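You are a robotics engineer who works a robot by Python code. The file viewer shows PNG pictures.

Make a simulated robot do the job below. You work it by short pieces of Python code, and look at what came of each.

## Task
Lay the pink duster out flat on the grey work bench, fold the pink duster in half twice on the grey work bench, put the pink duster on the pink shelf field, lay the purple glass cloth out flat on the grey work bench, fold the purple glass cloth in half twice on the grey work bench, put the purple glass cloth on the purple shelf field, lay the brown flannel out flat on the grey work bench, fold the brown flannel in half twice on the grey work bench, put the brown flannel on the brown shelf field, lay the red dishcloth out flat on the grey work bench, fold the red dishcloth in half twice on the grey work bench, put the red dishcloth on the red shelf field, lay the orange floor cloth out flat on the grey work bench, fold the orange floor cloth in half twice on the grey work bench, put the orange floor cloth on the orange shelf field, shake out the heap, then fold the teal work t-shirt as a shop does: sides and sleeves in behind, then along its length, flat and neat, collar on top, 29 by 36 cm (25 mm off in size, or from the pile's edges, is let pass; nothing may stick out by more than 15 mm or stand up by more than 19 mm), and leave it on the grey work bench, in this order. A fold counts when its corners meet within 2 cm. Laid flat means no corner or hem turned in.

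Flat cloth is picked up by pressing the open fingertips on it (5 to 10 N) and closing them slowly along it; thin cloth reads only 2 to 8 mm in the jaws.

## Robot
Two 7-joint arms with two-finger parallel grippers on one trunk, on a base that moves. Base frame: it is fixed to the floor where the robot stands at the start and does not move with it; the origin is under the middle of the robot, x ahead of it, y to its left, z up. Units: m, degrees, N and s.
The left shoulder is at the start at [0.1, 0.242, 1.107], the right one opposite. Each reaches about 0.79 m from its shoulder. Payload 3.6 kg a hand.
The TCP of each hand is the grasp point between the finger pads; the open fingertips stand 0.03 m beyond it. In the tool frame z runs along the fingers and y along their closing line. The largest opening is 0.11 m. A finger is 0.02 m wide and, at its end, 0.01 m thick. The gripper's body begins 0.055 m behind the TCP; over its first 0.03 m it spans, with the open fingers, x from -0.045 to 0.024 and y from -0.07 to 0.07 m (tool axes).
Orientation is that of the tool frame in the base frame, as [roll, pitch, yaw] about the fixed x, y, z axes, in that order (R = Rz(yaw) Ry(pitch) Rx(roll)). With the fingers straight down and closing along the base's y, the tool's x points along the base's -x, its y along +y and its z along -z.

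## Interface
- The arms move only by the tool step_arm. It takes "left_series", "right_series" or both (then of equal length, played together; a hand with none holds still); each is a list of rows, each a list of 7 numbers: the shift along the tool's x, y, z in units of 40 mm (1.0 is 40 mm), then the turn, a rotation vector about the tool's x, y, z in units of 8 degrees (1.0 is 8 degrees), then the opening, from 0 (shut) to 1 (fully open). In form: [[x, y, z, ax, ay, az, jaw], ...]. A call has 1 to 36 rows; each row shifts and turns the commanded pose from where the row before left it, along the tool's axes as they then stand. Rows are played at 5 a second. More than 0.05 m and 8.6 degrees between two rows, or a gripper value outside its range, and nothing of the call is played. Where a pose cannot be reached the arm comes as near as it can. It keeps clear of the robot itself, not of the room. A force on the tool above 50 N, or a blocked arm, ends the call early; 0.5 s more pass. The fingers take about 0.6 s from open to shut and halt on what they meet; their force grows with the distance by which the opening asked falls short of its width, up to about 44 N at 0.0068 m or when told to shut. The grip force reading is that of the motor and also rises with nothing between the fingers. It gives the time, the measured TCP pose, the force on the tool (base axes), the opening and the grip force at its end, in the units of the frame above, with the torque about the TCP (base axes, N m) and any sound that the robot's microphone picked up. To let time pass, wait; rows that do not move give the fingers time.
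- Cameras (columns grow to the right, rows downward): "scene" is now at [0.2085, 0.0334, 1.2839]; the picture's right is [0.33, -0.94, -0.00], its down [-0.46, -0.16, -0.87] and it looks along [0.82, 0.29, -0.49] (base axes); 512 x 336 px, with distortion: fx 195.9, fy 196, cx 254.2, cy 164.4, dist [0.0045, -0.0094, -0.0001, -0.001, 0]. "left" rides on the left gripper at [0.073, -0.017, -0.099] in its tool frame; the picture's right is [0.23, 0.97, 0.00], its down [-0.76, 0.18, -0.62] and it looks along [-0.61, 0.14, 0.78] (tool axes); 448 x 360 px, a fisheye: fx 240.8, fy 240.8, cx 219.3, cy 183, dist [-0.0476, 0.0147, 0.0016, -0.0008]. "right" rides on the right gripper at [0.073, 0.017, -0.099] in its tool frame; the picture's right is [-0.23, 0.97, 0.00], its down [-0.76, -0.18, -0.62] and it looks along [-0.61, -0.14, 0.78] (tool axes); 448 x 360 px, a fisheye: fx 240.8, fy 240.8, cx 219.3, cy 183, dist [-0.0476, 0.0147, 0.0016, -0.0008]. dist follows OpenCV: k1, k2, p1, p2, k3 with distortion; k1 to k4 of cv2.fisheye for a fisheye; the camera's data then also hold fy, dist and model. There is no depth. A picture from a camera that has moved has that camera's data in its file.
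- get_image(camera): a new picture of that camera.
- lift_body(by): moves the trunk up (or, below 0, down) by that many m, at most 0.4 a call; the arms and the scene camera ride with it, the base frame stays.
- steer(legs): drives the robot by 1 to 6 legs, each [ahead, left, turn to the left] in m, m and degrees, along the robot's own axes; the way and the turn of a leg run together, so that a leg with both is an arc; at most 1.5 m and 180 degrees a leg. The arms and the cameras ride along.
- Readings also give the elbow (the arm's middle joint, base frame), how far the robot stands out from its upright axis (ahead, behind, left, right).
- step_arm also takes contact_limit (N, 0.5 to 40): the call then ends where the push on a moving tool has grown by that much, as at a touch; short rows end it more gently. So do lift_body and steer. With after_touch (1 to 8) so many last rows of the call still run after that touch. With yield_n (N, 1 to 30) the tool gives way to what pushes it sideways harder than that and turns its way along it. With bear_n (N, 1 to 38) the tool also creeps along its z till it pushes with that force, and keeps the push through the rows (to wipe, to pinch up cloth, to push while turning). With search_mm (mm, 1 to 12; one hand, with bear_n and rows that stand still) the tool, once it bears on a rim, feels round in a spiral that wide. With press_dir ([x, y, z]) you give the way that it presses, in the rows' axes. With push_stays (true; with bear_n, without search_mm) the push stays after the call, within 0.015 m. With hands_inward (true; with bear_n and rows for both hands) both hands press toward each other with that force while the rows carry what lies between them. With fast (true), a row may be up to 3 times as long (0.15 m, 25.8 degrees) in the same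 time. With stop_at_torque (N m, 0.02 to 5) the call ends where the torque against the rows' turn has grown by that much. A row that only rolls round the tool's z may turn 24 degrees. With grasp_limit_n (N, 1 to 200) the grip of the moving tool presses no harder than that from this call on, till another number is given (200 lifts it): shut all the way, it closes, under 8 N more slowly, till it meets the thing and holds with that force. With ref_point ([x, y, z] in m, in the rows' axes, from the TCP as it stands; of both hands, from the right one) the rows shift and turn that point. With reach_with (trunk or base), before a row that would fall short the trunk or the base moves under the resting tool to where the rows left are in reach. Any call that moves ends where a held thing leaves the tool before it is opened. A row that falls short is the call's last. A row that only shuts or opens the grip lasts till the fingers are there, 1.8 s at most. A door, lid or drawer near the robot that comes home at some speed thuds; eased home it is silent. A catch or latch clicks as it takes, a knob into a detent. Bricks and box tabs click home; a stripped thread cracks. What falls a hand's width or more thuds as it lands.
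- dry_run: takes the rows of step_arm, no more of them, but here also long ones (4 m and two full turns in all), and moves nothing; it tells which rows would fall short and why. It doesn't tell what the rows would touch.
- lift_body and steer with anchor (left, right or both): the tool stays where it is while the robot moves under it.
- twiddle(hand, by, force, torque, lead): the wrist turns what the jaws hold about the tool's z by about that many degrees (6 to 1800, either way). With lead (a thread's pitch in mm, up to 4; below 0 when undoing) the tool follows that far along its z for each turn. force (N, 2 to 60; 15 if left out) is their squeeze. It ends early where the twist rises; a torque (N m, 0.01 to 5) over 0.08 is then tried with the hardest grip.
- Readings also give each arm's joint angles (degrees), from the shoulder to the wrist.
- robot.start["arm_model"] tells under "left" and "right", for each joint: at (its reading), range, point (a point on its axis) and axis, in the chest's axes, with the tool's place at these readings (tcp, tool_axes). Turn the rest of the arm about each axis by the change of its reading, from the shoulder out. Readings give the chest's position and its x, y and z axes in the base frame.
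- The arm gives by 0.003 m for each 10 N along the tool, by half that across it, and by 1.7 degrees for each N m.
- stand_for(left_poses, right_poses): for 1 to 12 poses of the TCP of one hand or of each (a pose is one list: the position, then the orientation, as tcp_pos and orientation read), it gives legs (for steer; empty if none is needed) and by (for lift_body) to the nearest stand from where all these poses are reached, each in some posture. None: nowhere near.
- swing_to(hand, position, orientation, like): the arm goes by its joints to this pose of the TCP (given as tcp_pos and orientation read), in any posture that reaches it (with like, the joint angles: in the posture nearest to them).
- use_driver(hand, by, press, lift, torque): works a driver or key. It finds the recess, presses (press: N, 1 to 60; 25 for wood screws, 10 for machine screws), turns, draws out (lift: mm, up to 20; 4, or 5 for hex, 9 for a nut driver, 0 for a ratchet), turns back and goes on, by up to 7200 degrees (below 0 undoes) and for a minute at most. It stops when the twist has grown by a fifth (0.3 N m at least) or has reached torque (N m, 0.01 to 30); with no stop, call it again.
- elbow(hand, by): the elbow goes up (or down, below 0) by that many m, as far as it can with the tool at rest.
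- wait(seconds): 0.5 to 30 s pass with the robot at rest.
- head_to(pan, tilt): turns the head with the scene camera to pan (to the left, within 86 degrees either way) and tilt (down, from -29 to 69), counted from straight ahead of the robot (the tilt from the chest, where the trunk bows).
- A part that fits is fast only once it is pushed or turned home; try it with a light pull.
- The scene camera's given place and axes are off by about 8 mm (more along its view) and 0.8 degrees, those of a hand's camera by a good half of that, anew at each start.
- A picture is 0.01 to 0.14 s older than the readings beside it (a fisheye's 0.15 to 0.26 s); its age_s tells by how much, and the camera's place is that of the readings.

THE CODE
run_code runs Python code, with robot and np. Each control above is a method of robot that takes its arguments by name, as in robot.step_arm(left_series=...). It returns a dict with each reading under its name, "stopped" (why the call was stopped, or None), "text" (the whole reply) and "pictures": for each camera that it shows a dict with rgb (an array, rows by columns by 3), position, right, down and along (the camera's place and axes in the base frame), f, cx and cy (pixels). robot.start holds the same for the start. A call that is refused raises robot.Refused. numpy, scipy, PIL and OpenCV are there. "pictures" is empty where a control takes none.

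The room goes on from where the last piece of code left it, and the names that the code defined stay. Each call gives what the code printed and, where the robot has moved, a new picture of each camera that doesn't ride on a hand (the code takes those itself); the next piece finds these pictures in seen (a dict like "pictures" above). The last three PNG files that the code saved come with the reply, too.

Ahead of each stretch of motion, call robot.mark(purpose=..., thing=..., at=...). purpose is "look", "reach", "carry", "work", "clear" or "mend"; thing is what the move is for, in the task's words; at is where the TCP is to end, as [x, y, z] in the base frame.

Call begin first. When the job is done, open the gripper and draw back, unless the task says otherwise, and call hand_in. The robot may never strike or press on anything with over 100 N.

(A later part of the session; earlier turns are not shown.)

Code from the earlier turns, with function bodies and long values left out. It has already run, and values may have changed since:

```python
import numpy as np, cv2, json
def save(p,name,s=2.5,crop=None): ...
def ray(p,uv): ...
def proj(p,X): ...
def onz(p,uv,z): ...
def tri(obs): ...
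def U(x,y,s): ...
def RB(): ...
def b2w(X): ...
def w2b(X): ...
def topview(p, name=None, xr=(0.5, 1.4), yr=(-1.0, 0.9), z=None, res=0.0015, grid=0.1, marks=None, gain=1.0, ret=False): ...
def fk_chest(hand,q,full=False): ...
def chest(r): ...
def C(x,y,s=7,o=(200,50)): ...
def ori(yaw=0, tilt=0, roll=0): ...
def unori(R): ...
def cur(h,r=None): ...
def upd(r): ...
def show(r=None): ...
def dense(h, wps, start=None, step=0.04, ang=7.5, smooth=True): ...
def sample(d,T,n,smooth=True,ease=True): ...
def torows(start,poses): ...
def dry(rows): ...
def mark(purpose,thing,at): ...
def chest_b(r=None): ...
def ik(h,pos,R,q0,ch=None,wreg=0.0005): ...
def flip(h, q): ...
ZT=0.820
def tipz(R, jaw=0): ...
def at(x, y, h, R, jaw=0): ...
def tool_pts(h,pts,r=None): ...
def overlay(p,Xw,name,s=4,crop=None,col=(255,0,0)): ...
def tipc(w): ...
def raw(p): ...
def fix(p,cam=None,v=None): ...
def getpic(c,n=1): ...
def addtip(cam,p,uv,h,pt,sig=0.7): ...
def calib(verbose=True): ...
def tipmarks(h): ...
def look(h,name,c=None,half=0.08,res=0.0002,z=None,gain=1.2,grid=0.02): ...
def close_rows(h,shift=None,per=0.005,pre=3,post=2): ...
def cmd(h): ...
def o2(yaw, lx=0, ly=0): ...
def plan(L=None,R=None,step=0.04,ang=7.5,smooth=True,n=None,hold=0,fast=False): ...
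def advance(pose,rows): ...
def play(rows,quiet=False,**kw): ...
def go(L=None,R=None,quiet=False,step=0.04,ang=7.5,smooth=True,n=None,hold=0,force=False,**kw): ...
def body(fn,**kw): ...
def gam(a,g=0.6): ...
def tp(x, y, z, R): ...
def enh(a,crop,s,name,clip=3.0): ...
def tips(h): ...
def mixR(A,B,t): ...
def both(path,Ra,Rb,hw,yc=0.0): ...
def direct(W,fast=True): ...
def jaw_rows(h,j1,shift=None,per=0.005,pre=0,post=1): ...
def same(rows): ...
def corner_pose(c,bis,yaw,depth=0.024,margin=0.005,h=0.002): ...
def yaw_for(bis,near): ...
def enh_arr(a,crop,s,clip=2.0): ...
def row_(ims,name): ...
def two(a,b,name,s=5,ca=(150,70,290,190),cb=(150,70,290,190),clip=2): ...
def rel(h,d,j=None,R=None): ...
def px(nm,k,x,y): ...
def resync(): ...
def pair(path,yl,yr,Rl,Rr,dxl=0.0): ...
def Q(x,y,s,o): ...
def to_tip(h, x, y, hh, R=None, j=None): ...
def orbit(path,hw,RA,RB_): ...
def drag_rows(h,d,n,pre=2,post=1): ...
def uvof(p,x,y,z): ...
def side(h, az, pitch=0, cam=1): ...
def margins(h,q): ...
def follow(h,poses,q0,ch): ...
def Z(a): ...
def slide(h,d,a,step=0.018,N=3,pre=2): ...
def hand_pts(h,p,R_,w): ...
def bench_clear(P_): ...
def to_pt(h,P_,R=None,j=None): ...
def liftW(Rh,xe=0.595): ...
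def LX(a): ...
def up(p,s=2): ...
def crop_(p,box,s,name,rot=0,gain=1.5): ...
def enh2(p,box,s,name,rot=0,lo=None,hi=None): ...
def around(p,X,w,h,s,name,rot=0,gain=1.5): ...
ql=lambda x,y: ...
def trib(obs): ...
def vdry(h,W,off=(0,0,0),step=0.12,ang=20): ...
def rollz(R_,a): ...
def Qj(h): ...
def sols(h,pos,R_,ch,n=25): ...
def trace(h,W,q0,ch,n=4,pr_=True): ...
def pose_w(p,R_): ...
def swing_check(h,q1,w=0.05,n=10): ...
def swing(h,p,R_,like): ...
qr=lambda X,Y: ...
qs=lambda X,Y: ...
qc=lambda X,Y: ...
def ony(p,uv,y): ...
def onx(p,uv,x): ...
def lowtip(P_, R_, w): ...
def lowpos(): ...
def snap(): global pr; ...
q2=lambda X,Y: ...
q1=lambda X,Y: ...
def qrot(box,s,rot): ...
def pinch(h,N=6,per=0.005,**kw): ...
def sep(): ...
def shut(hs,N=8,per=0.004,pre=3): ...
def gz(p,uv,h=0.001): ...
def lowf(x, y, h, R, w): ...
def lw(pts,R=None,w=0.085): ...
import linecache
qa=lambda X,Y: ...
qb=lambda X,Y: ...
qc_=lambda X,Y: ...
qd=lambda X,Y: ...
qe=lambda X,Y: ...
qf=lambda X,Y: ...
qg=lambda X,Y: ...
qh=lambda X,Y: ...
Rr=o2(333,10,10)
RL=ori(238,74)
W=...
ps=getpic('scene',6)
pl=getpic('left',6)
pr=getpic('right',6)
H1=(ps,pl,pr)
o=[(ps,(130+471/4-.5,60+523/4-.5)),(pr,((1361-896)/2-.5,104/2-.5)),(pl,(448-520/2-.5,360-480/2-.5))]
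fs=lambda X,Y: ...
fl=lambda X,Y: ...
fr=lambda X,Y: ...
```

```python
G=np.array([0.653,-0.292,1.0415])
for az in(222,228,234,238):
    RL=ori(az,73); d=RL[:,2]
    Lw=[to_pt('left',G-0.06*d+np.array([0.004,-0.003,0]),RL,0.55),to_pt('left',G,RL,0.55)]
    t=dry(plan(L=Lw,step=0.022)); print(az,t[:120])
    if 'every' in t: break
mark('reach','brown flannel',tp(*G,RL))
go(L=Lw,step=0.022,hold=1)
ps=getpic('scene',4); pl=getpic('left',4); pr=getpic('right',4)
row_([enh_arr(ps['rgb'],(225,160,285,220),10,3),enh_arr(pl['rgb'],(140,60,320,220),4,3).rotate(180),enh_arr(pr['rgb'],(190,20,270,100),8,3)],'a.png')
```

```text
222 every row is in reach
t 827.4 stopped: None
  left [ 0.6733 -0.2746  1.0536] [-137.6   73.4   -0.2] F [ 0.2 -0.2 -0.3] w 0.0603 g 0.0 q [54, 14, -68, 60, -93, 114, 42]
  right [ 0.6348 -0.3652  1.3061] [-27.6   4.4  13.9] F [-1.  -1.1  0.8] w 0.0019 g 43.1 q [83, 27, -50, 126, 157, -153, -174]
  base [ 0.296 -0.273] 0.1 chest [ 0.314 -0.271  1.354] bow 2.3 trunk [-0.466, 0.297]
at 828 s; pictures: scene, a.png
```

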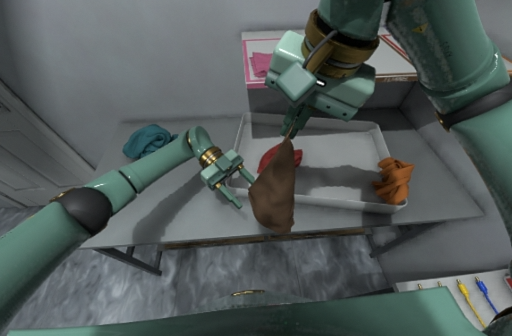

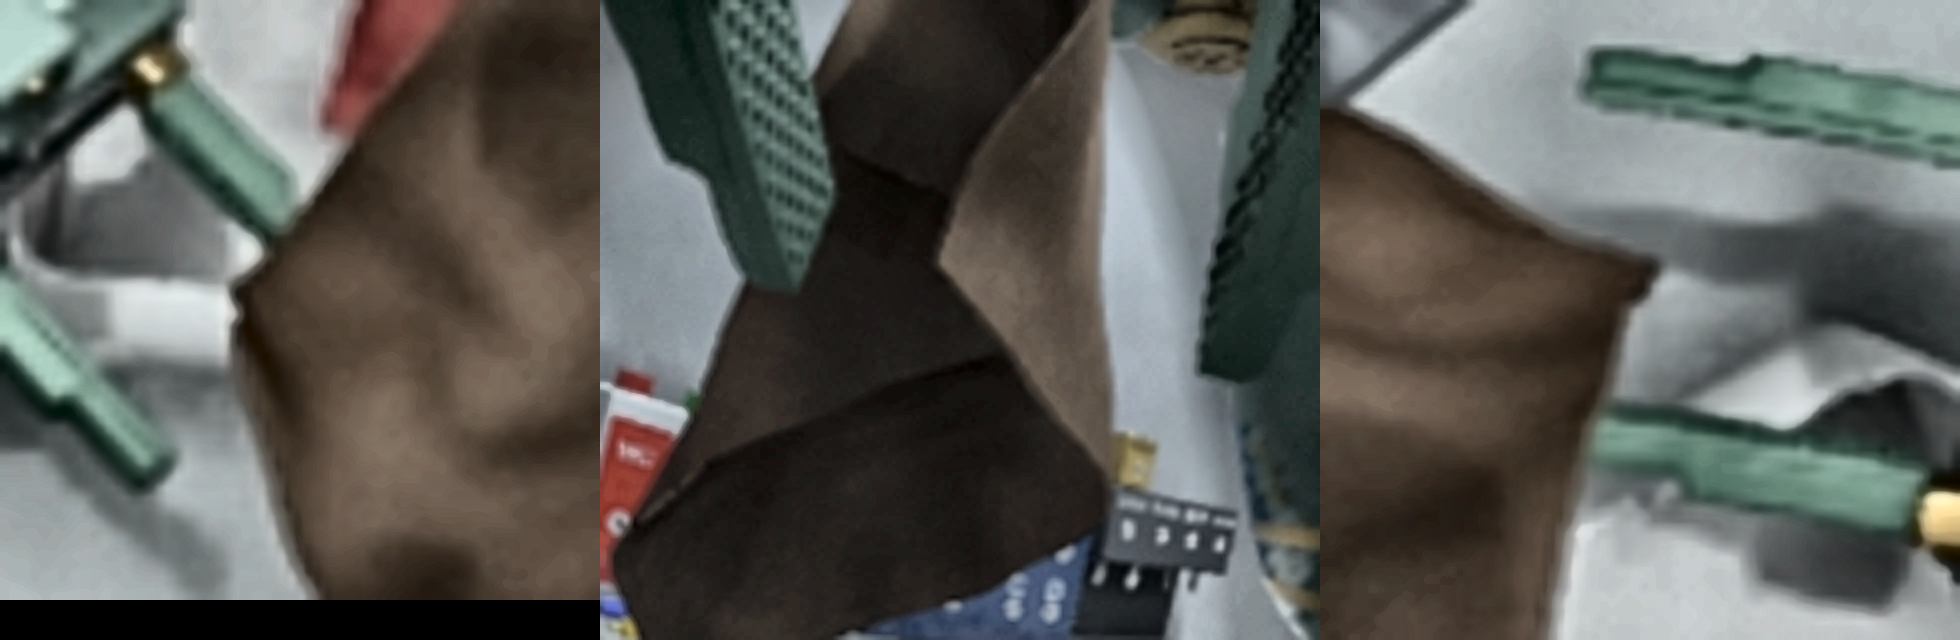

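```python
fl=lambda X,Y:(320-(X-600)/4-.5,220-Y/4-.5); fr=lambda X,Y:(190+(X-1320)/8-.5,20+Y/8-.5); fs=lambda X,Y:(225+X/10-.5,160+Y/10-.5)
def intool(h,X):
    p,R_=cur(h); return np.round(R_.T@(np.array(X)-tips(h)),4)
for o in([(pl,fl(938,260)),(pr,fr(1645,298))],[(pl,fl(938,260)),(ps,fs(232,295))],[(pl,fl(938,260)),(H1[1],(187.5,119.7))]):
    X,e=trib(o); print(X,e,intool('left',X))
print(tips('left'))
```

```text
[ 0.6713 -0.2872  1.0411] [2.7 0.9] [ 0.0091  0.008  -0.0169]
[ 0.6751 -0.2857  1.042 ] [7.9 1.5] [ 0.0093  0.0095 -0.0208]
[ 0.6679 -0.2895  1.0418] [0.1 0. ] [ 0.0073  0.0074 -0.0132]
[ 0.65201133 -0.29386729  1.0450294 ]
at 828 s; pictures: none, as the robot has not moved
```

```python
play({'left':[[0.06,0.05,0.07,0,0,0,0.45],[0.06,0.05,0.06,0,0,0,0.33],[0,0,0,0,0,0,0.2],[0,0,0,0,0,0,0.1],[0,0,0,0,0,0,0],[0,0,0,0,0,0,0],[0,0,0,0,0,0,0]]})
ps=getpic('scene',4); pl=getpic('left',4); pr=getpic('right',4)
row_([enh_arr(ps['rgb'],(225,160,285,220),10,3),enh_arr(pl['rgb'],(140,60,320,220),4,3).rotate(180),enh_arr(pr['rgb'],(190,20,270,100),8,3)],'a.png')
print(sep(),tips('left'),tips('right'))
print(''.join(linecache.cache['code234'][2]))
```

```text
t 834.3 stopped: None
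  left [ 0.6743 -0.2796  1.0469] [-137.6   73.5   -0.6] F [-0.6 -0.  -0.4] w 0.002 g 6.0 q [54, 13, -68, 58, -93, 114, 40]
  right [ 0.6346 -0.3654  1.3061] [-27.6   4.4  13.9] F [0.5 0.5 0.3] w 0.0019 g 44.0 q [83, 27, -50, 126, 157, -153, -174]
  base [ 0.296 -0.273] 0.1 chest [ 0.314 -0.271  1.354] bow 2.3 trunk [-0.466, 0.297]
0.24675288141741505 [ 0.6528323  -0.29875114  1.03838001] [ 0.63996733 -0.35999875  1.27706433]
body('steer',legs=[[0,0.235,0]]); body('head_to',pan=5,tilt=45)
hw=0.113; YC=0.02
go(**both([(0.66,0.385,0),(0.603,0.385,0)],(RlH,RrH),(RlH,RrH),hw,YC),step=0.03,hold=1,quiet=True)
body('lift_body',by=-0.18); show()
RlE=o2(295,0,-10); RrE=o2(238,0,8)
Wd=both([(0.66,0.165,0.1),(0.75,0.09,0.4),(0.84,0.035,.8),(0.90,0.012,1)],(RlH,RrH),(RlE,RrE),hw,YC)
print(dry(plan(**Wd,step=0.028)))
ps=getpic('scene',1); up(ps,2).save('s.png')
at 834 s; pictures: scene, a.png
```

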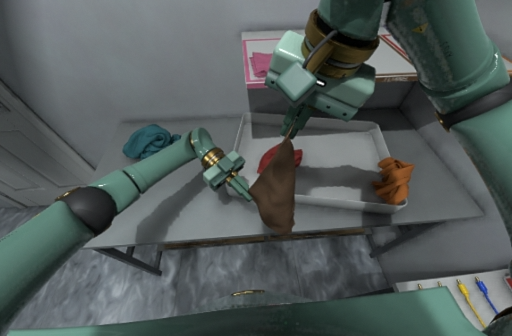

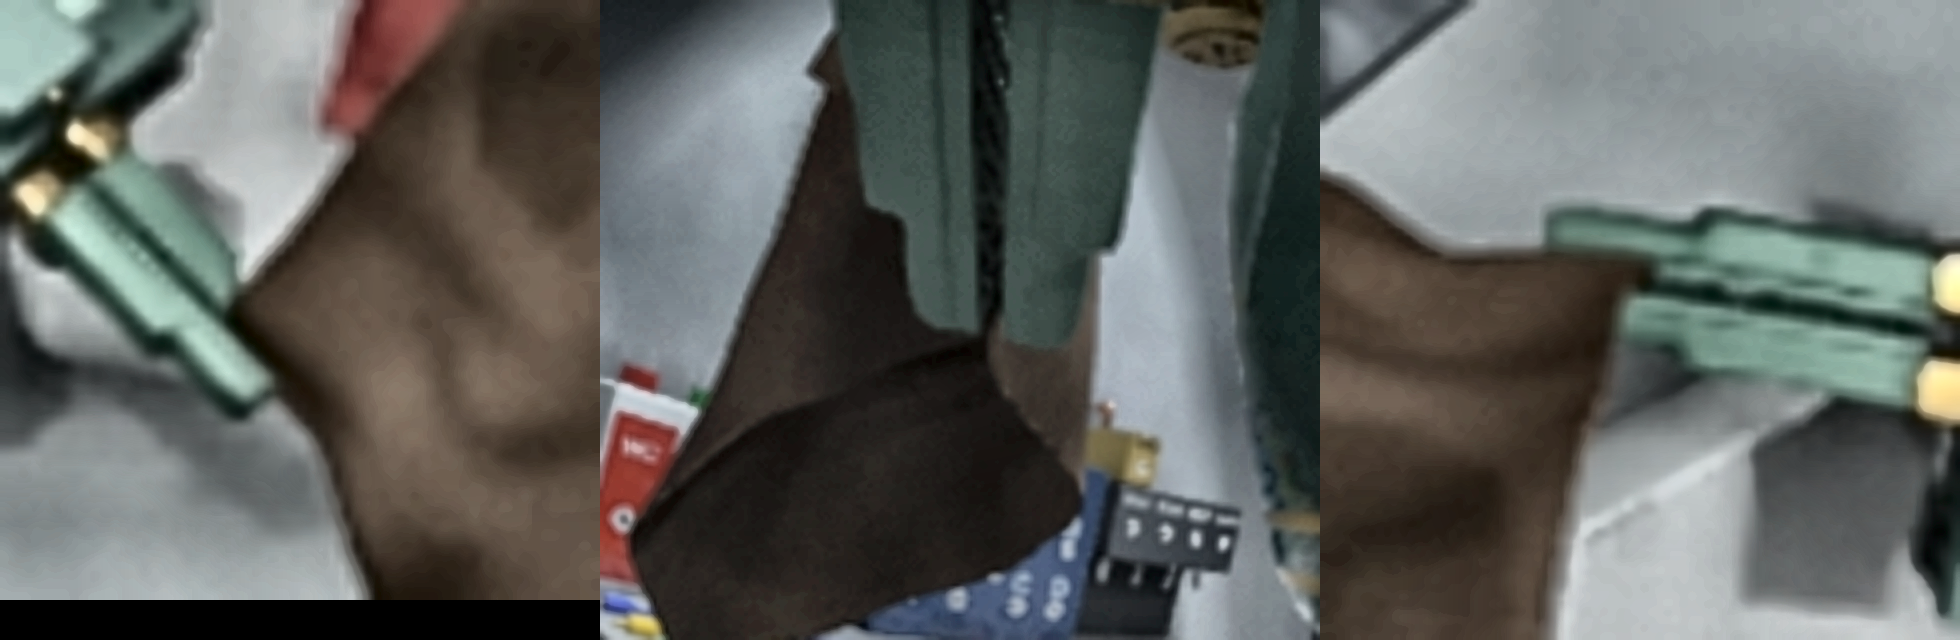

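```python
RlH=o2(270,3,-8); RrH=o2(262,3,8)
C0=(tips('left')+tips('right'))/2; d0=(tips('left')-tips('right')); a0=np.arctan2(-d0[2],np.hypot(d0[0],d0[1]))
Lw=[];Rw=[]
for t in(0.25,0.5,0.75,1.0):
    a=a0*(1-t); c=C0*(1-t)+np.array([0.63,-0.225,1.17])*t; d=np.array([0.05*(1-t),np.cos(a),-np.sin(a)]); d*=0.120/np.linalg.norm(d)
    Rl_=mixR(cmd('left')[1],RlH,t); Rr_=mixR(cmd('right')[1],RrH,t)
    Lw.append((tp(*(c+d),Rl_),Rl_,0)); Rw.append((tp(*(c-d),Rr_),Rr_,0))
mark('carry','brown flannel',[0.9,-0.10,0.86])
go(L=Lw,R=Rw,step=0.03,hold=2)
ps=getpic('scene',3); pl=getpic('left',2); pr=getpic('right',2)
crop_(ps,(100,100,400,336),3,'a.png',gain=1.4)
row_([crop_(pl,(0,0,448,360),2,None,gain=1.5),crop_(pr,(0,0,448,360),2,None,gain=1.5)],'b.png')
```

```text
t 837.5 stopped: None
  left [ 0.6287 -0.1007  1.1999] [-90.    8.4   2.9] F [ 1.  -0.4 -0.3] w 0.002 g 6.1 q [76, 51, -63, 134, -132, 122, 128]
  right [ 0.628  -0.3484  1.2017] [-98.2  -8.5   2.1] F [0.1 0.7 0.3] w 0.0019 g 44.1 q [78, 30, -67, 127, 131, -128, -122]
  base [ 0.296 -0.273] 0.1 chest [ 0.314 -0.273  1.354] bow 2.3 trunk [-0.466, 0.297]
at 839 s; pictures: scene, a.png, b.png
```

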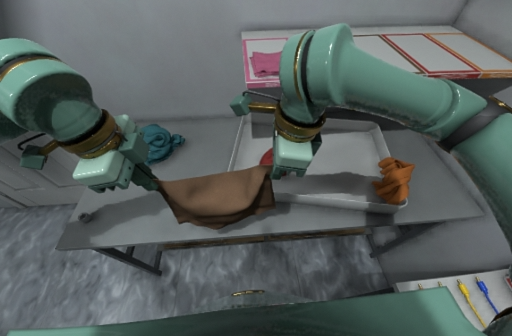

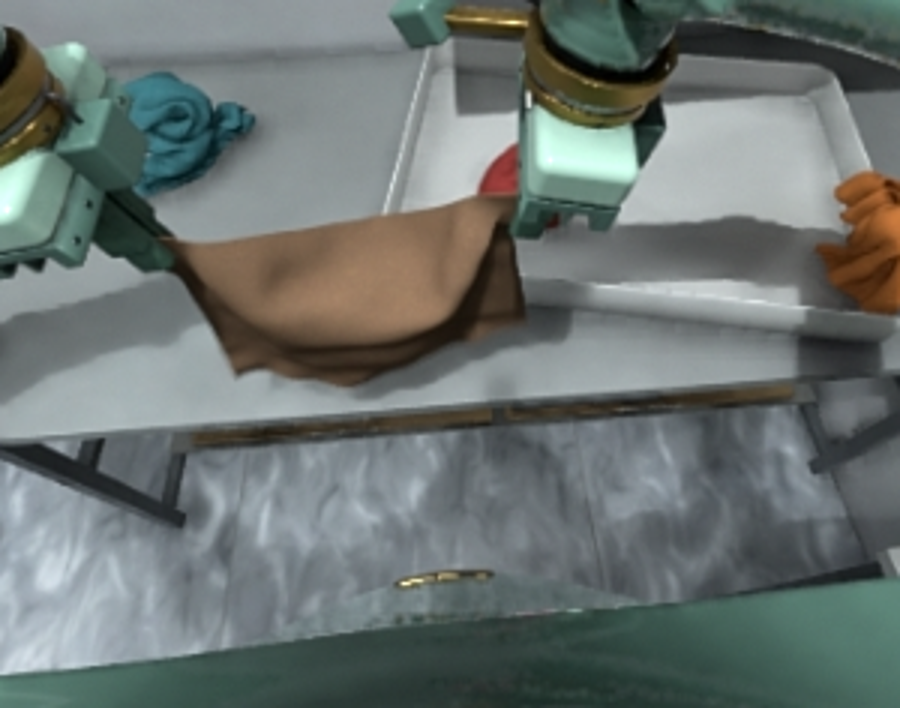

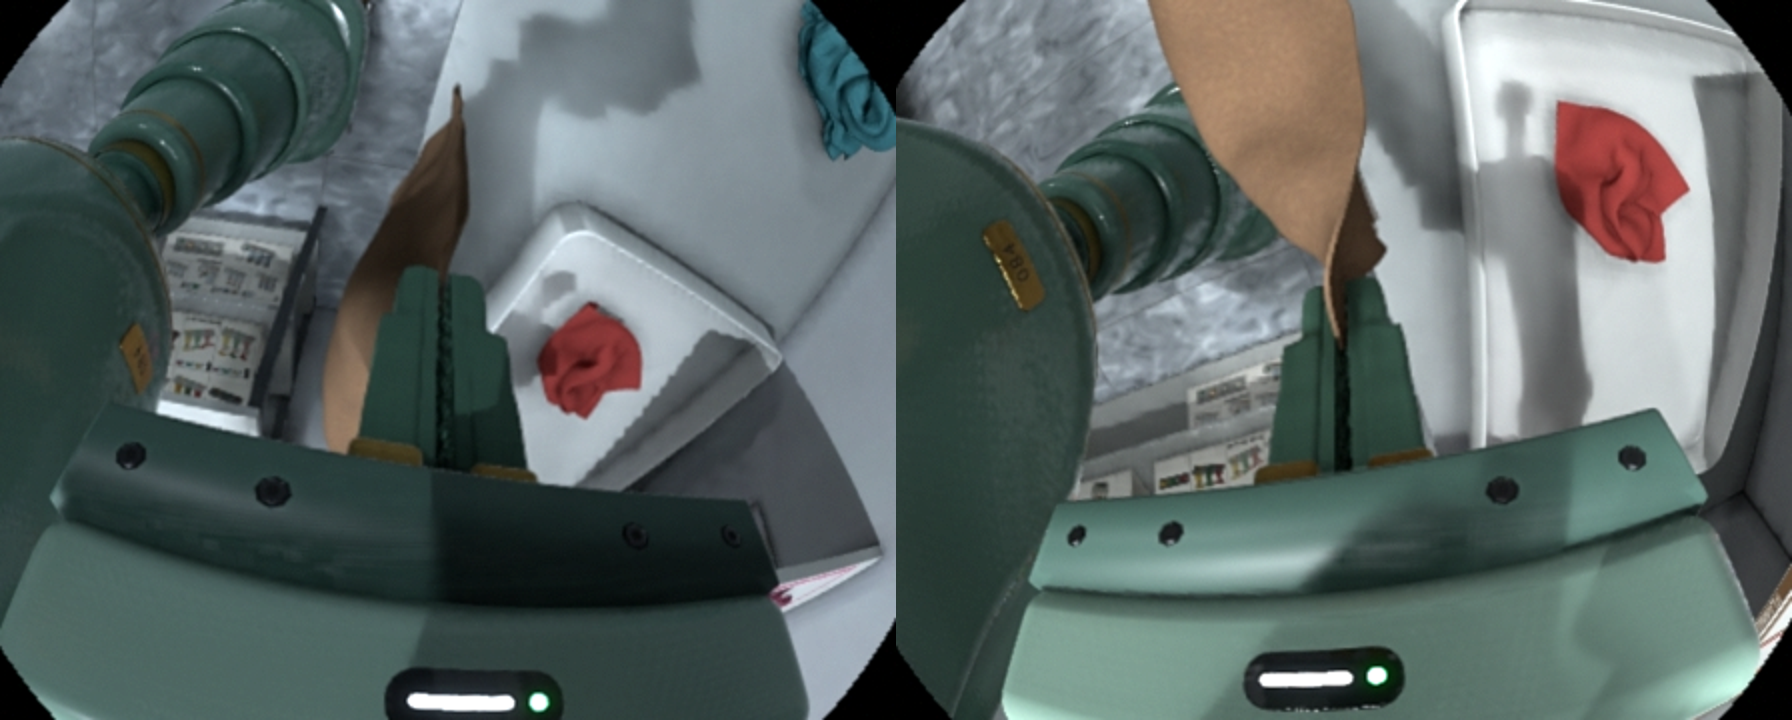

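```python
hw=0.126; YC=-0.225
go(**both([(0.60,0.35,0)],(RlH,RrH),(RlH,RrH),hw,YC),step=0.02,hold=1,grasp_limit_n=200)
body('steer',legs=[[0,0.24,0]]); body('head_to',pan=5,tilt=45)
body('lift_body',by=-0.14); show(); print(tips('left'),tips('right'))
ps=getpic('scene',3); pl=getpic('left',2); pr=getpic('right',2)
crop_(ps,(100,80,400,336),3,'a.png',gain=1.4)
row_([crop_(pl,(0,0,448,360),2,None,gain=1.5),crop_(pr,(0,0,448,360),2,None,gain=1.5)],'b.png')
```

```text
t 841.0 stopped: None
  left [ 0.5967 -0.0941  1.1988] [-90.1   7.9   2.8] F [ 0.3 -0.1  0.3] w 0.002 g 6.1 q [74, 53, -61, 140, -131, 123, 132]
  right [ 0.5976 -0.355   1.2012] [-98.1  -8.5   1.7] F [-0.   0.6  0.2] w 0.0019 g 43.8 q [78, 31, -68, 134, 132, -126, -118]
  base [ 0.296 -0.273] 0.1 chest [ 0.313 -0.273  1.354] bow 2.3 trunk [-0.466, 0.297]
t 846.4 stopped: None
  left [0.5967 0.1485 1.1183] [-90.1   7.9   2.9] F [-0.4 -0.5  1. ] w 0.002 g 5.8 q [76, 54, -60, 143, -131, 124, 134]
  right [ 0.5978 -0.1127  1.1193] [-97.8  -8.6   1.9] F [ 0.2 -0.3 -0.8] w 0.0019 g 44.0 q [81, 31, -68, 136, 132, -126, -115]
  base [ 0.296 -0.032] 0.1 chest [ 0.328 -0.032  1.271] bow 4.7 trunk [-0.384, 0.379]
[0.59822395 0.1443396  1.08862277] [ 0.5993876  -0.10841467  1.08965362]
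at 847 s; pictures: scene, a.png, b.png
```

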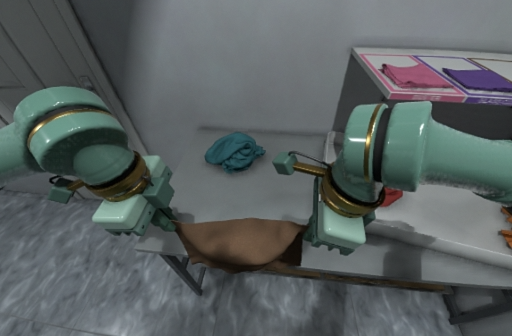

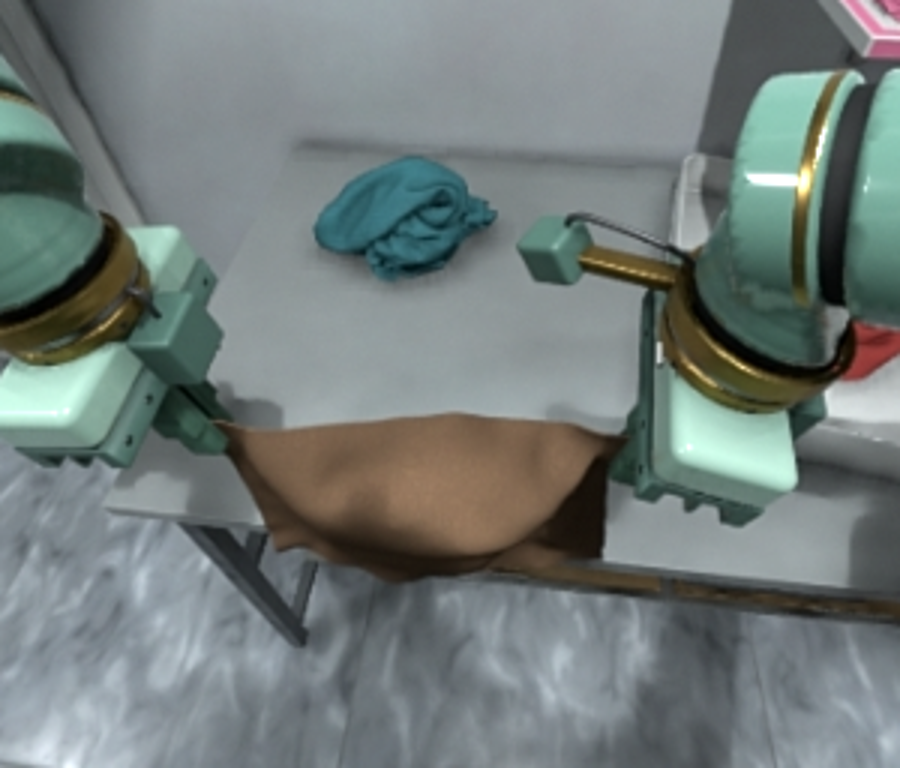

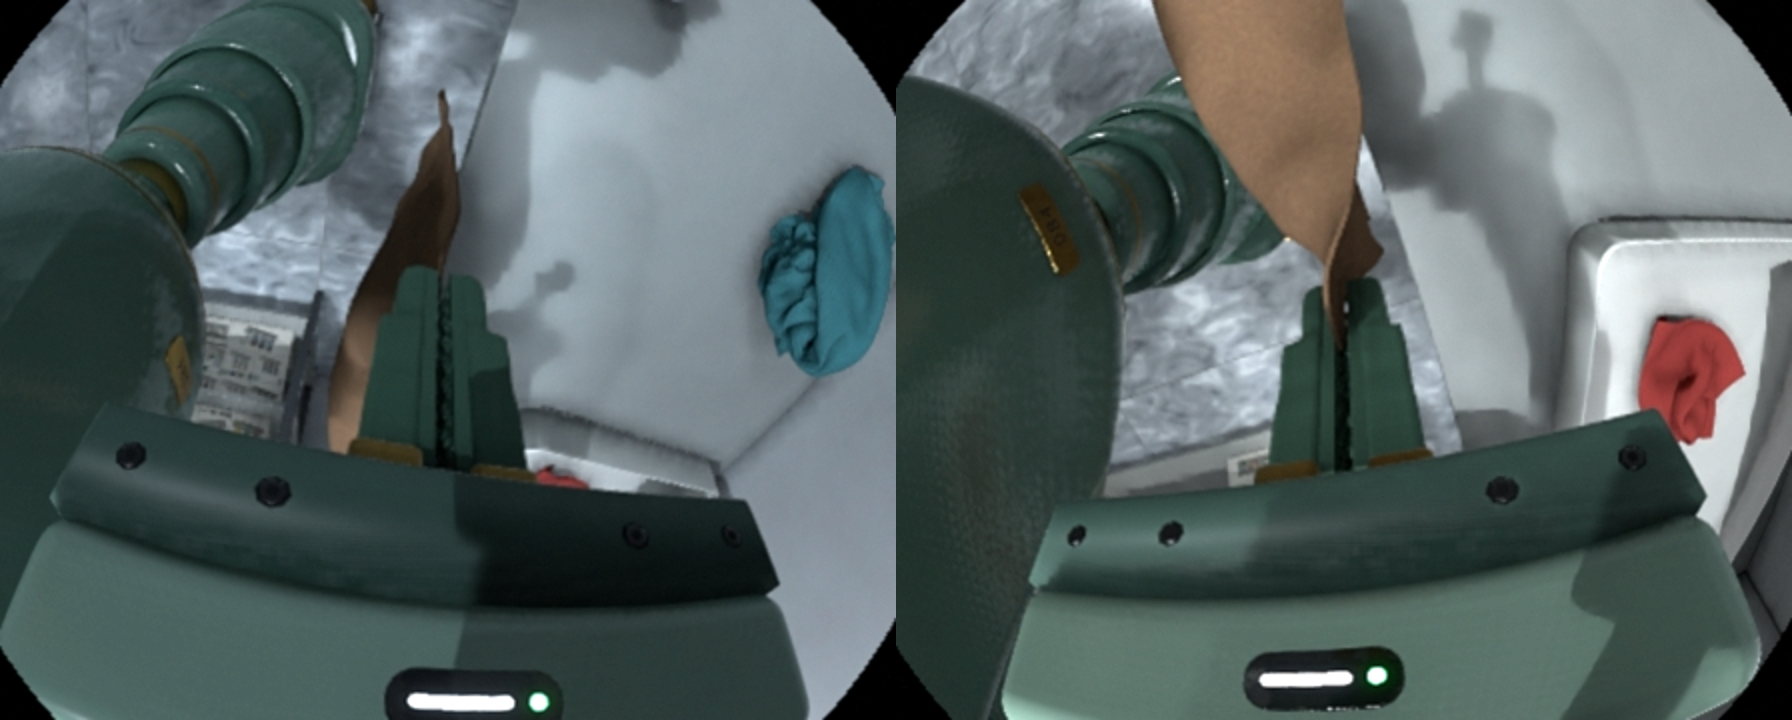

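```python
A=trib([(ps,(100+278/3-.5,80+550/3-.5)),(pl,(442/2-.5,90/2-.5))]); B=trib([(ps,(100+603/3-.5,80+558/3-.5)),(pr,((1385-896)/2-.5,255/2-.5))]); print(A,B,np.linalg.norm(A[0]-B[0]))
print(np.linalg.norm(A[0]-tips('left')),np.linalg.norm(B[0]-tips('right')))
```

```text
(array([0.6001, 0.1558, 0.8768]), array([0., 0.])) (array([ 0.6125, -0.1358,  0.9108]), array([ 5.9, 10.7])) 0.29383723385575217
0.2121408649555365 0.18141253444258684
at 847 s; pictures: none, as the robot has not moved
```

```python
hw=0.129; YC=0.018
RlH=o2(270,-8,-8); RrH=o2(262,-8,8)
go(**both([(0.602,0.262,0)],(RlH,RrH),(RlH,RrH),hw,YC),step=0.02,quiet=True)
body('lift_body',by=-0.075); show()
RlE=o2(295,0,-10); RrE=o2(240,0,8)
Wd=both([(0.625,0.18,0),(0.67,0.15,0.1),(0.76,0.09,0.4),(0.85,0.035,.8),(0.905,0.012,1)],(RlH,RrH),(RlE,RrE),hw,YC)
mark('carry','brown flannel',Wd['R'][-1][0])
go(**Wd,step=0.028,hold=2)
ps=getpic('scene',3); pl=getpic('left',2); pr=getpic('right',2)
topview(ps,'a.png',xr=(0.60,1.02),yr=(-0.22,0.26),res=0.0006,grid=0.05,gain=1.3,marks=np.r_[tipmarks('left'),tipmarks('right')])
row_([crop_(pl,(0,0,448,360),2,None,gain=1.5),crop_(pr,(0,0,448,360),2,None,gain=1.5)],'b.png')
```

```text
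t 850.0 stopped: None
  left [0.6054 0.15   1.0367] [-89.2   8.1  -7.9] F [-1.1  0.8 -1. ] w 0.002 g 6.1 q [77, 53, -60, 139, -123, 126, 131]
  right [ 0.6078 -0.1149  1.0366] [-98.8  -6.9  -9.5] F [-0.8 -0.1  0. ] w 0.0019 g 43.8 q [91, 34, -77, 132, 136, -112, -127]
  base [ 0.296 -0.032] 0.1 chest [ 0.348 -0.032  1.195] bow 8.0 trunk [-0.309, 0.454]
t 853.7 stopped: None
  left [0.9077 0.1524 0.8603] [-64.8   8.8  -4.6] F [-0.3 -0.2  1.8] w 0.0029 g 9.3 q [73, 22, -68, 55, -137, 99, 113]
  right [ 0.9042 -0.116   0.8632] [-120.    -7.1   -3.6] F [ 0.3 -0.4 -0.3] w 0.0019 g 43.9 q [70, 7, -57, 50, 90, -105, -172]
  base [ 0.296 -0.032] 0.1 chest [ 0.349 -0.033  1.196] bow 8.0 trunk [-0.309, 0.454]
at 854 s; pictures: scene, a.png, b.png
```

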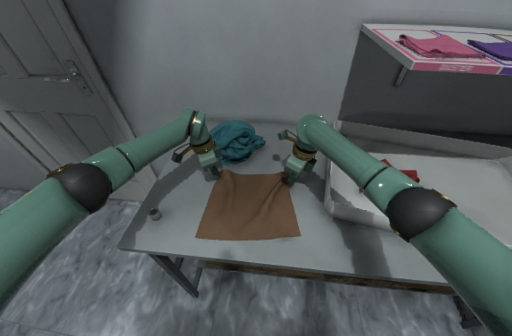

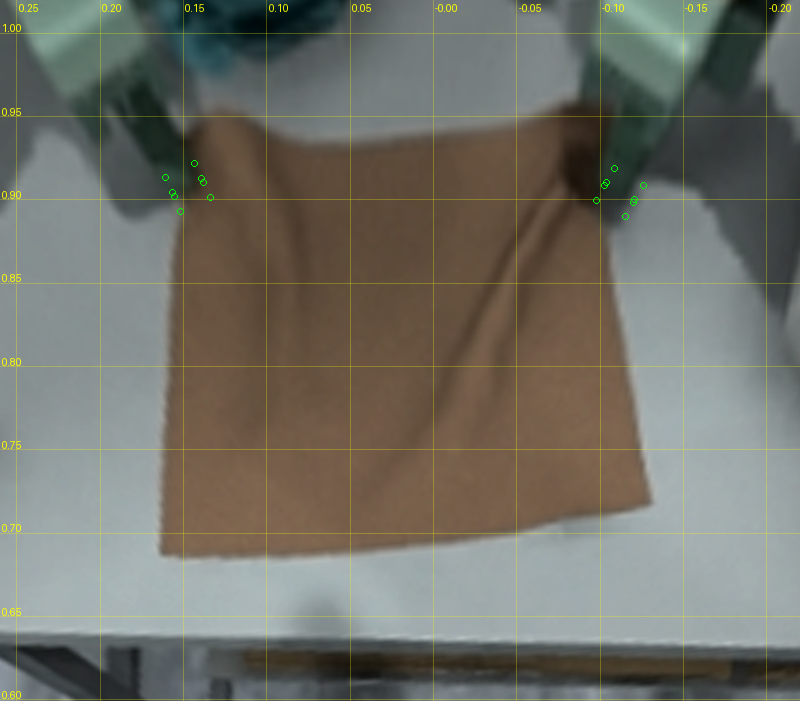

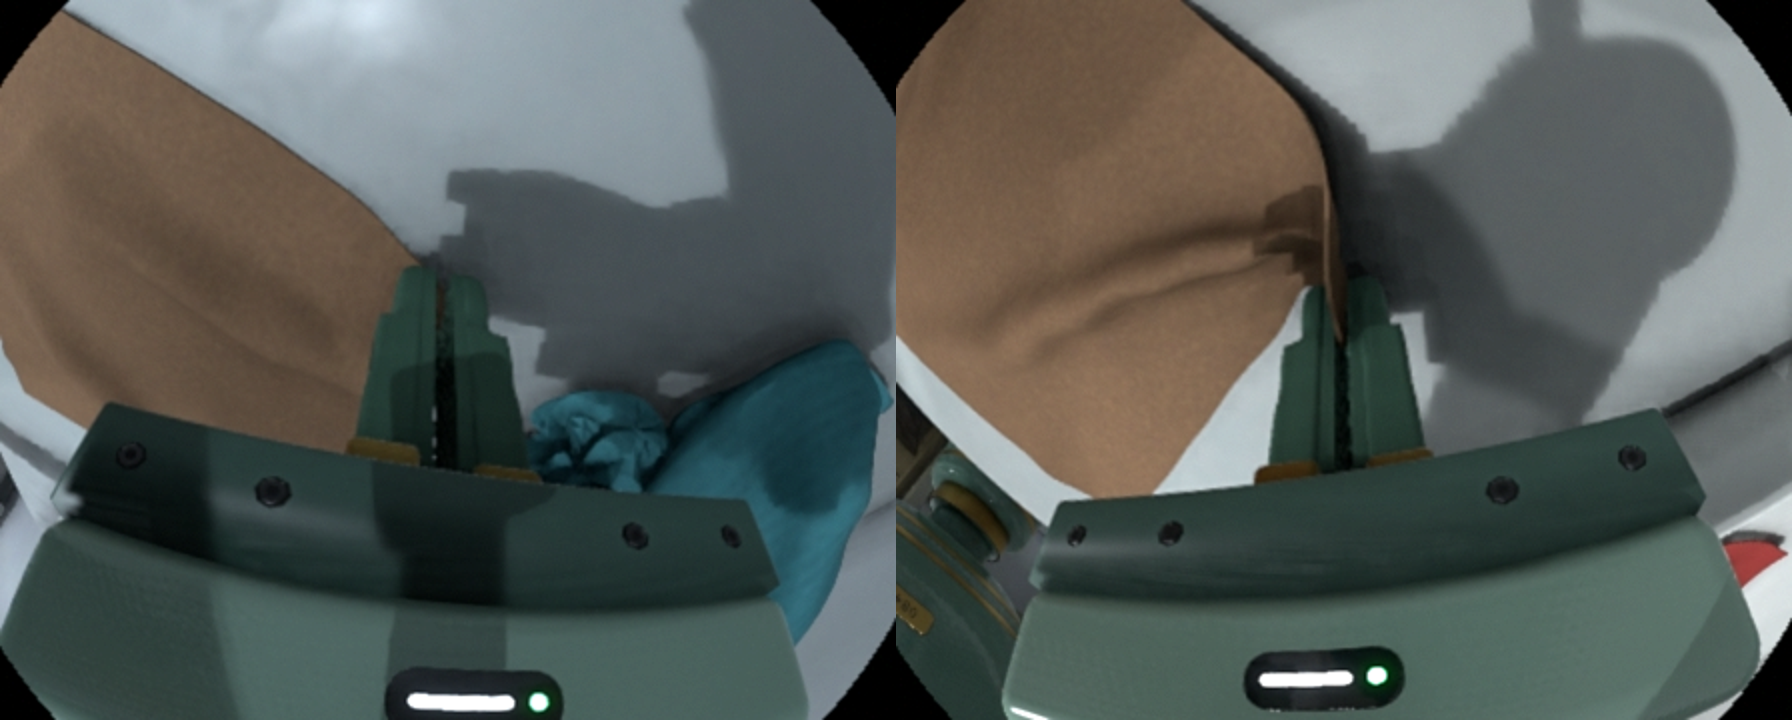

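```python
r=go(L=[rel('left',(0.008,0.008,0.001))],R=[rel('right',(0.0,-0.017,-0.002))],step=0.008,hold=1,contact_limit=2.5)
ps=getpic('scene',3); pl=getpic('left',2); pr=getpic('right',2)
topview(ps,'a.png',xr=(0.60,1.02),yr=(-0.22,0.26),res=0.0006,grid=0.05,gain=1.3,marks=np.r_[tipmarks('left'),tipmarks('right')])
row_([crop_(pl,(0,0,448,360),2,None,gain=1.5),crop_(pr,(0,0,448,360),2,None,gain=1.5)],'b.png')
```

```text
DRY: right hand would fall short: row 3 (row 3: joint 7 at its end (1 is at the shoulder); short by 0.004 m and 0.0 degrees; another posture of the arm reaches the last pose; with reach_with the robot looks for a place from which the rows are in reach)
Traceback (most recent call last):
  File "code313", line 1, in <module>
    r=go(L=[rel('left',(0.008,0.008,0.001))],R=[rel('right',(0.0,-0.017,-0.002))],step=0.008,hold=1,contact_limit=2.5)
  File "code26", line 46, in go
    if not force: raise RuntimeError('not in reach')
                  ^^^^^^^^^^^^^^^^^^^^^^^^^^^^^^^^^^
RuntimeError: not in reach
at 854 s; pictures: scene
```

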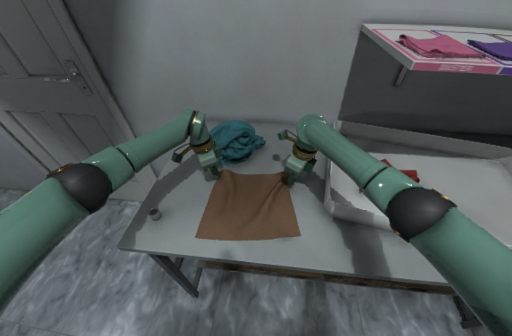

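```python
RrE=o2(232,0,8); tr_=tips('right')
r=go(L=[rel('left',(0.008,0.008,0.001))],R=[to_pt('right',tr_+[0,-0.017,-0.002],RrE,0)],step=0.008,hold=1,contact_limit=2.5)
ps=getpic('scene',3); pl=getpic('left',2); pr=getpic('right',2)
topview(ps,'a.png',xr=(0.60,1.02),yr=(-0.22,0.26),res=0.0006,grid=0.05,gain=1.3,marks=np.r_[tipmarks('left'),tipmarks('right')])
row_([crop_(pl,(0,0,448,360),2,None,gain=1.5),crop_(pr,(0,0,448,360),2,None,gain=1.5)],'b.png')
```

```text
t 855.7 stopped: None
  left [0.914  0.1615 0.8619] [-64.8   8.8  -4.6] F [-0.3  0.4  0.7] w 0.0029 g 9.3 q [74, 21, -68, 51, -136, 98, 110]
  right [ 0.9043 -0.1307  0.8626] [-127.8   -6.3   -4.5] F [-0.2  0.8 -0.9] w 0.0019 g 44.2 q [69, 9, -57, 52, 91, -106, -165]
  base [ 0.296 -0.032] 0.1 chest [ 0.349 -0.033  1.196] bow 8.0 trunk [-0.309, 0.454]
at 856 s; pictures: scene, a.png, b.png
```

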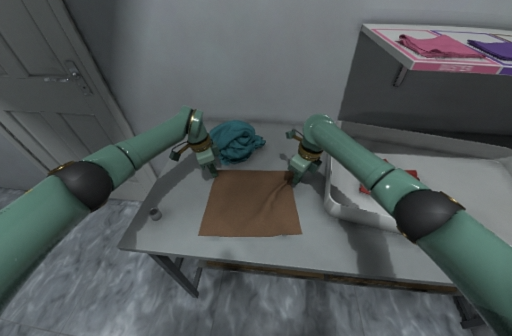

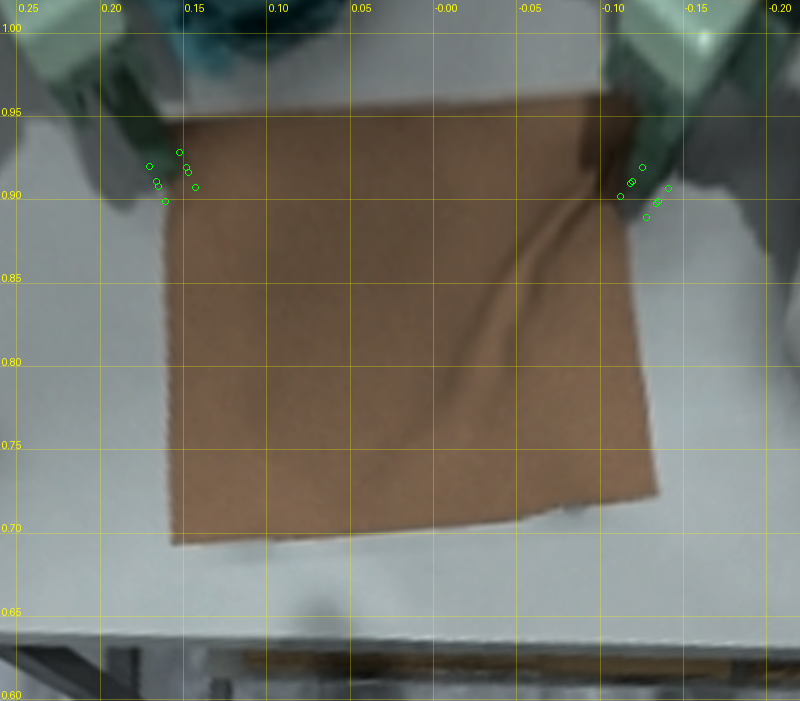

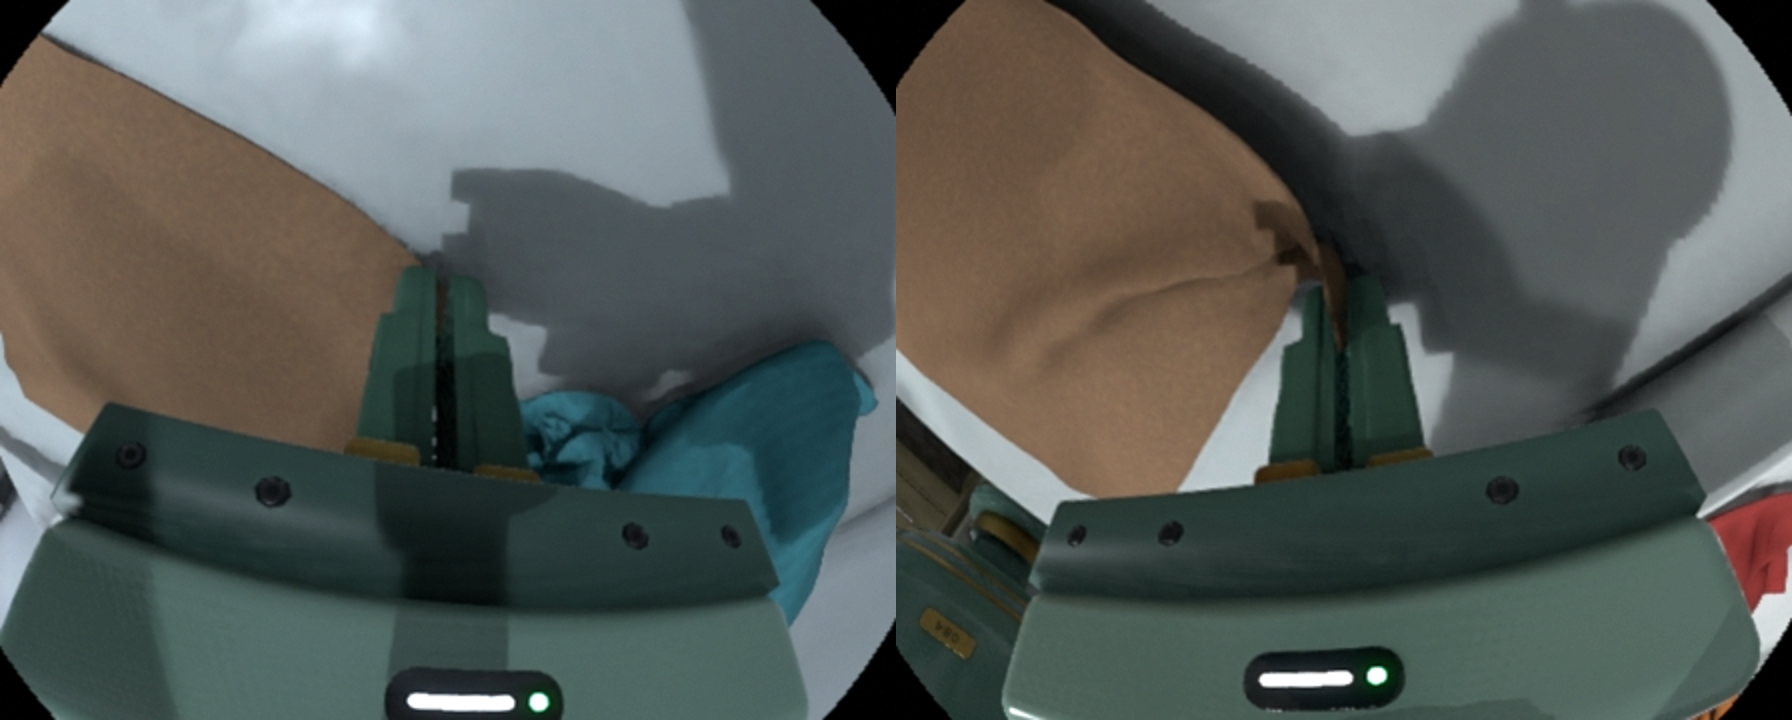

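```python
mark('clear','brown flannel',[0.87,-0.15,0.91])
go(L=[rel('left',[0,0,-0.002],0.14)],R=[rel('right',[0,0,-0.002],0.14)],hold=1,quiet=True)
tl_,tr_=tips('left'),tips('right'); Rq=o2(225,0,6)
go(L=[rel('left',[0.026,0.016,-0.002],0.14),rel('left',[0.029,0.022,0.02],0.2),(at(0.87,0.185,0.06,o2(282)),o2(282),0.4)],
   R=[to_pt('right',tr_+[0.034,-0.020,-0.002],Rq,0.14),to_pt('right',tr_+[0.038,-0.025,0.02],o2(220,0,5),0.2),(at(0.88,-0.14,0.07,o2(185)),o2(185),0.4)],step=0.018,hold=2)
ps=getpic('scene',4); pl=getpic('left',3); pr=getpic('right',3)
topview(ps,'a.png',xr=(0.60,1.02),yr=(-0.22,0.26),res=0.0006,grid=0.05,gain=1.3,marks=np.r_[tipmarks('left'),tipmarks('right')])
row_([crop_(pl,(0,0,448,360),2,None,gain=1.5),crop_(pr,(0,0,448,360),2,None,gain=1.5)],'b.png')
```

```text
t 859.3 stopped: None
  left [0.8706 0.1865 0.9069] [-78.1  -0.1  -0.2] F [-0.6  0.4  0.4] w 0.044 g 0.0 q [80, 33, -77, 75, -140, 108, 108]
  right [ 0.8789 -0.1393  0.9226] [-174.7   -0.4    0.4] F [-0.7  0.2  0.4] w 0.044 g 0.1 q [75, 14, -64, 67, 103, -122, -98]
  base [ 0.296 -0.032] 0.1 chest [ 0.349 -0.033  1.195] bow 8.1 trunk [-0.309, 0.454]
at 859 s; pictures: scene, a.png, b.png
```

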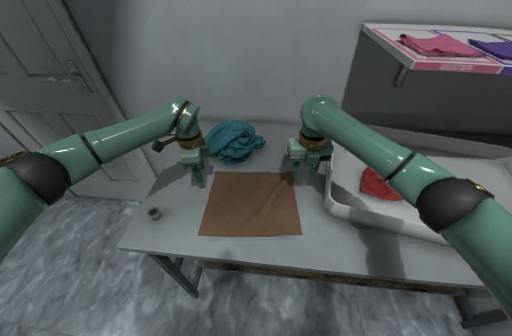

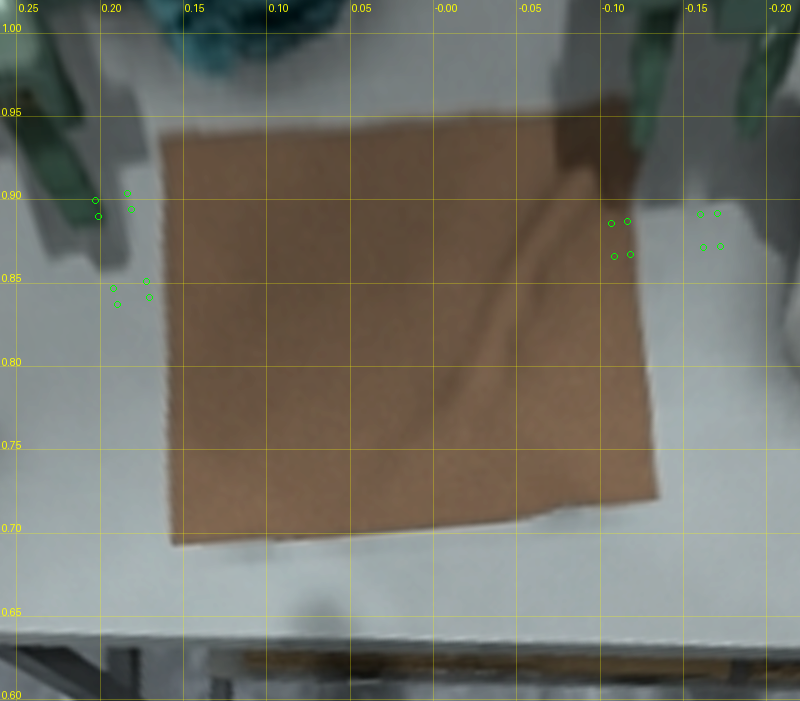

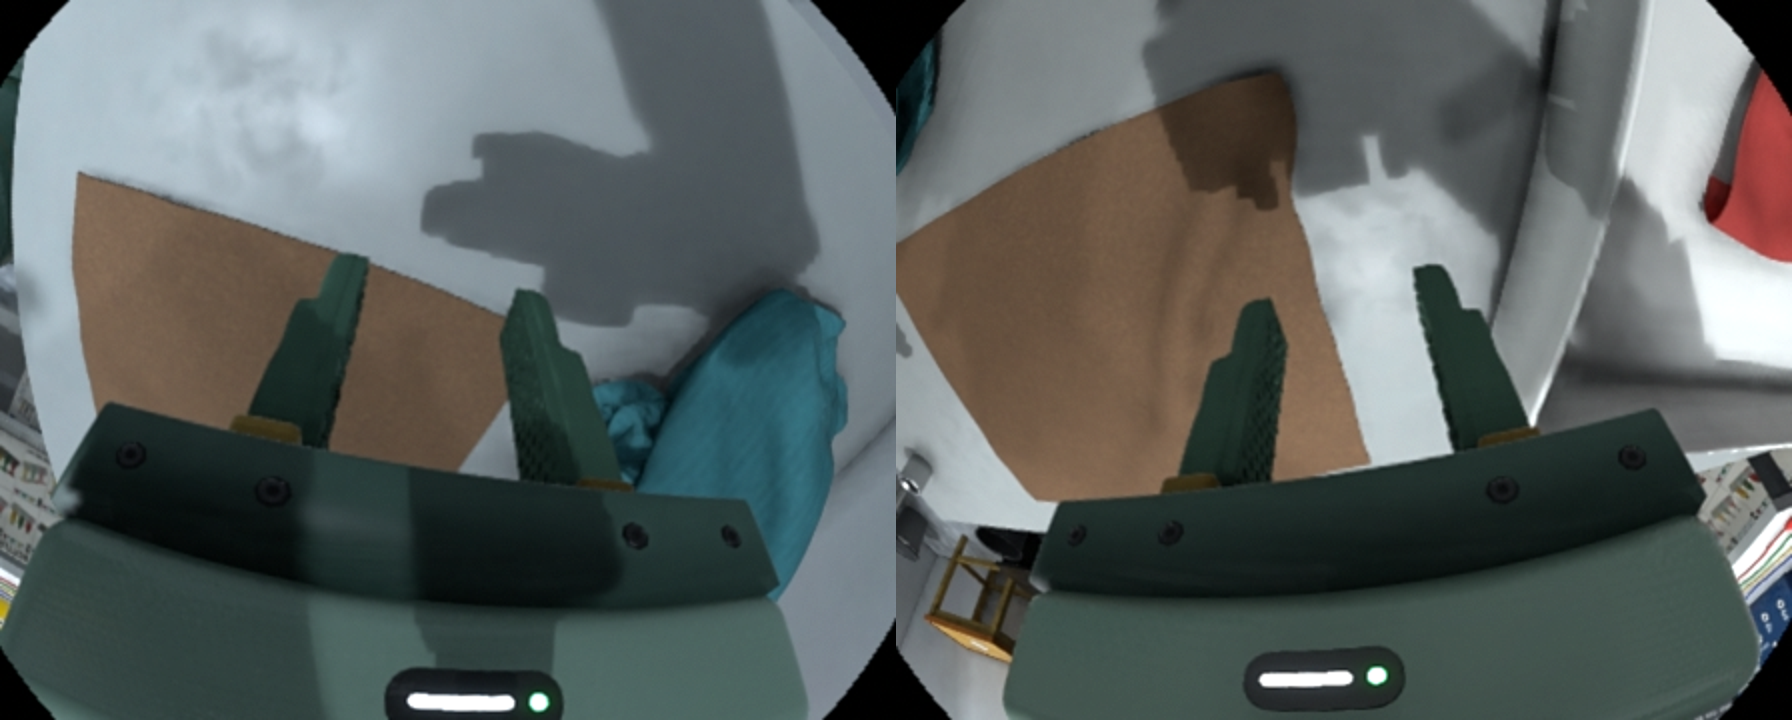

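```python
pr=getpic('right',8); ps=getpic('scene',8)
row_([enh_arr(pr['rgb'],(120,20,230,130),8,4),enh_arr(ps['rgb'],(270,160,305,195),25,4)],'a.png')
topview(pr,'b.png',xr=(0.70,1.0),yr=(-0.17,0.17),res=0.0003,grid=0.02,gain=1.6,z=ZT+0.001)
```

```text
at 859 s; pictures: a.png, b.png
```

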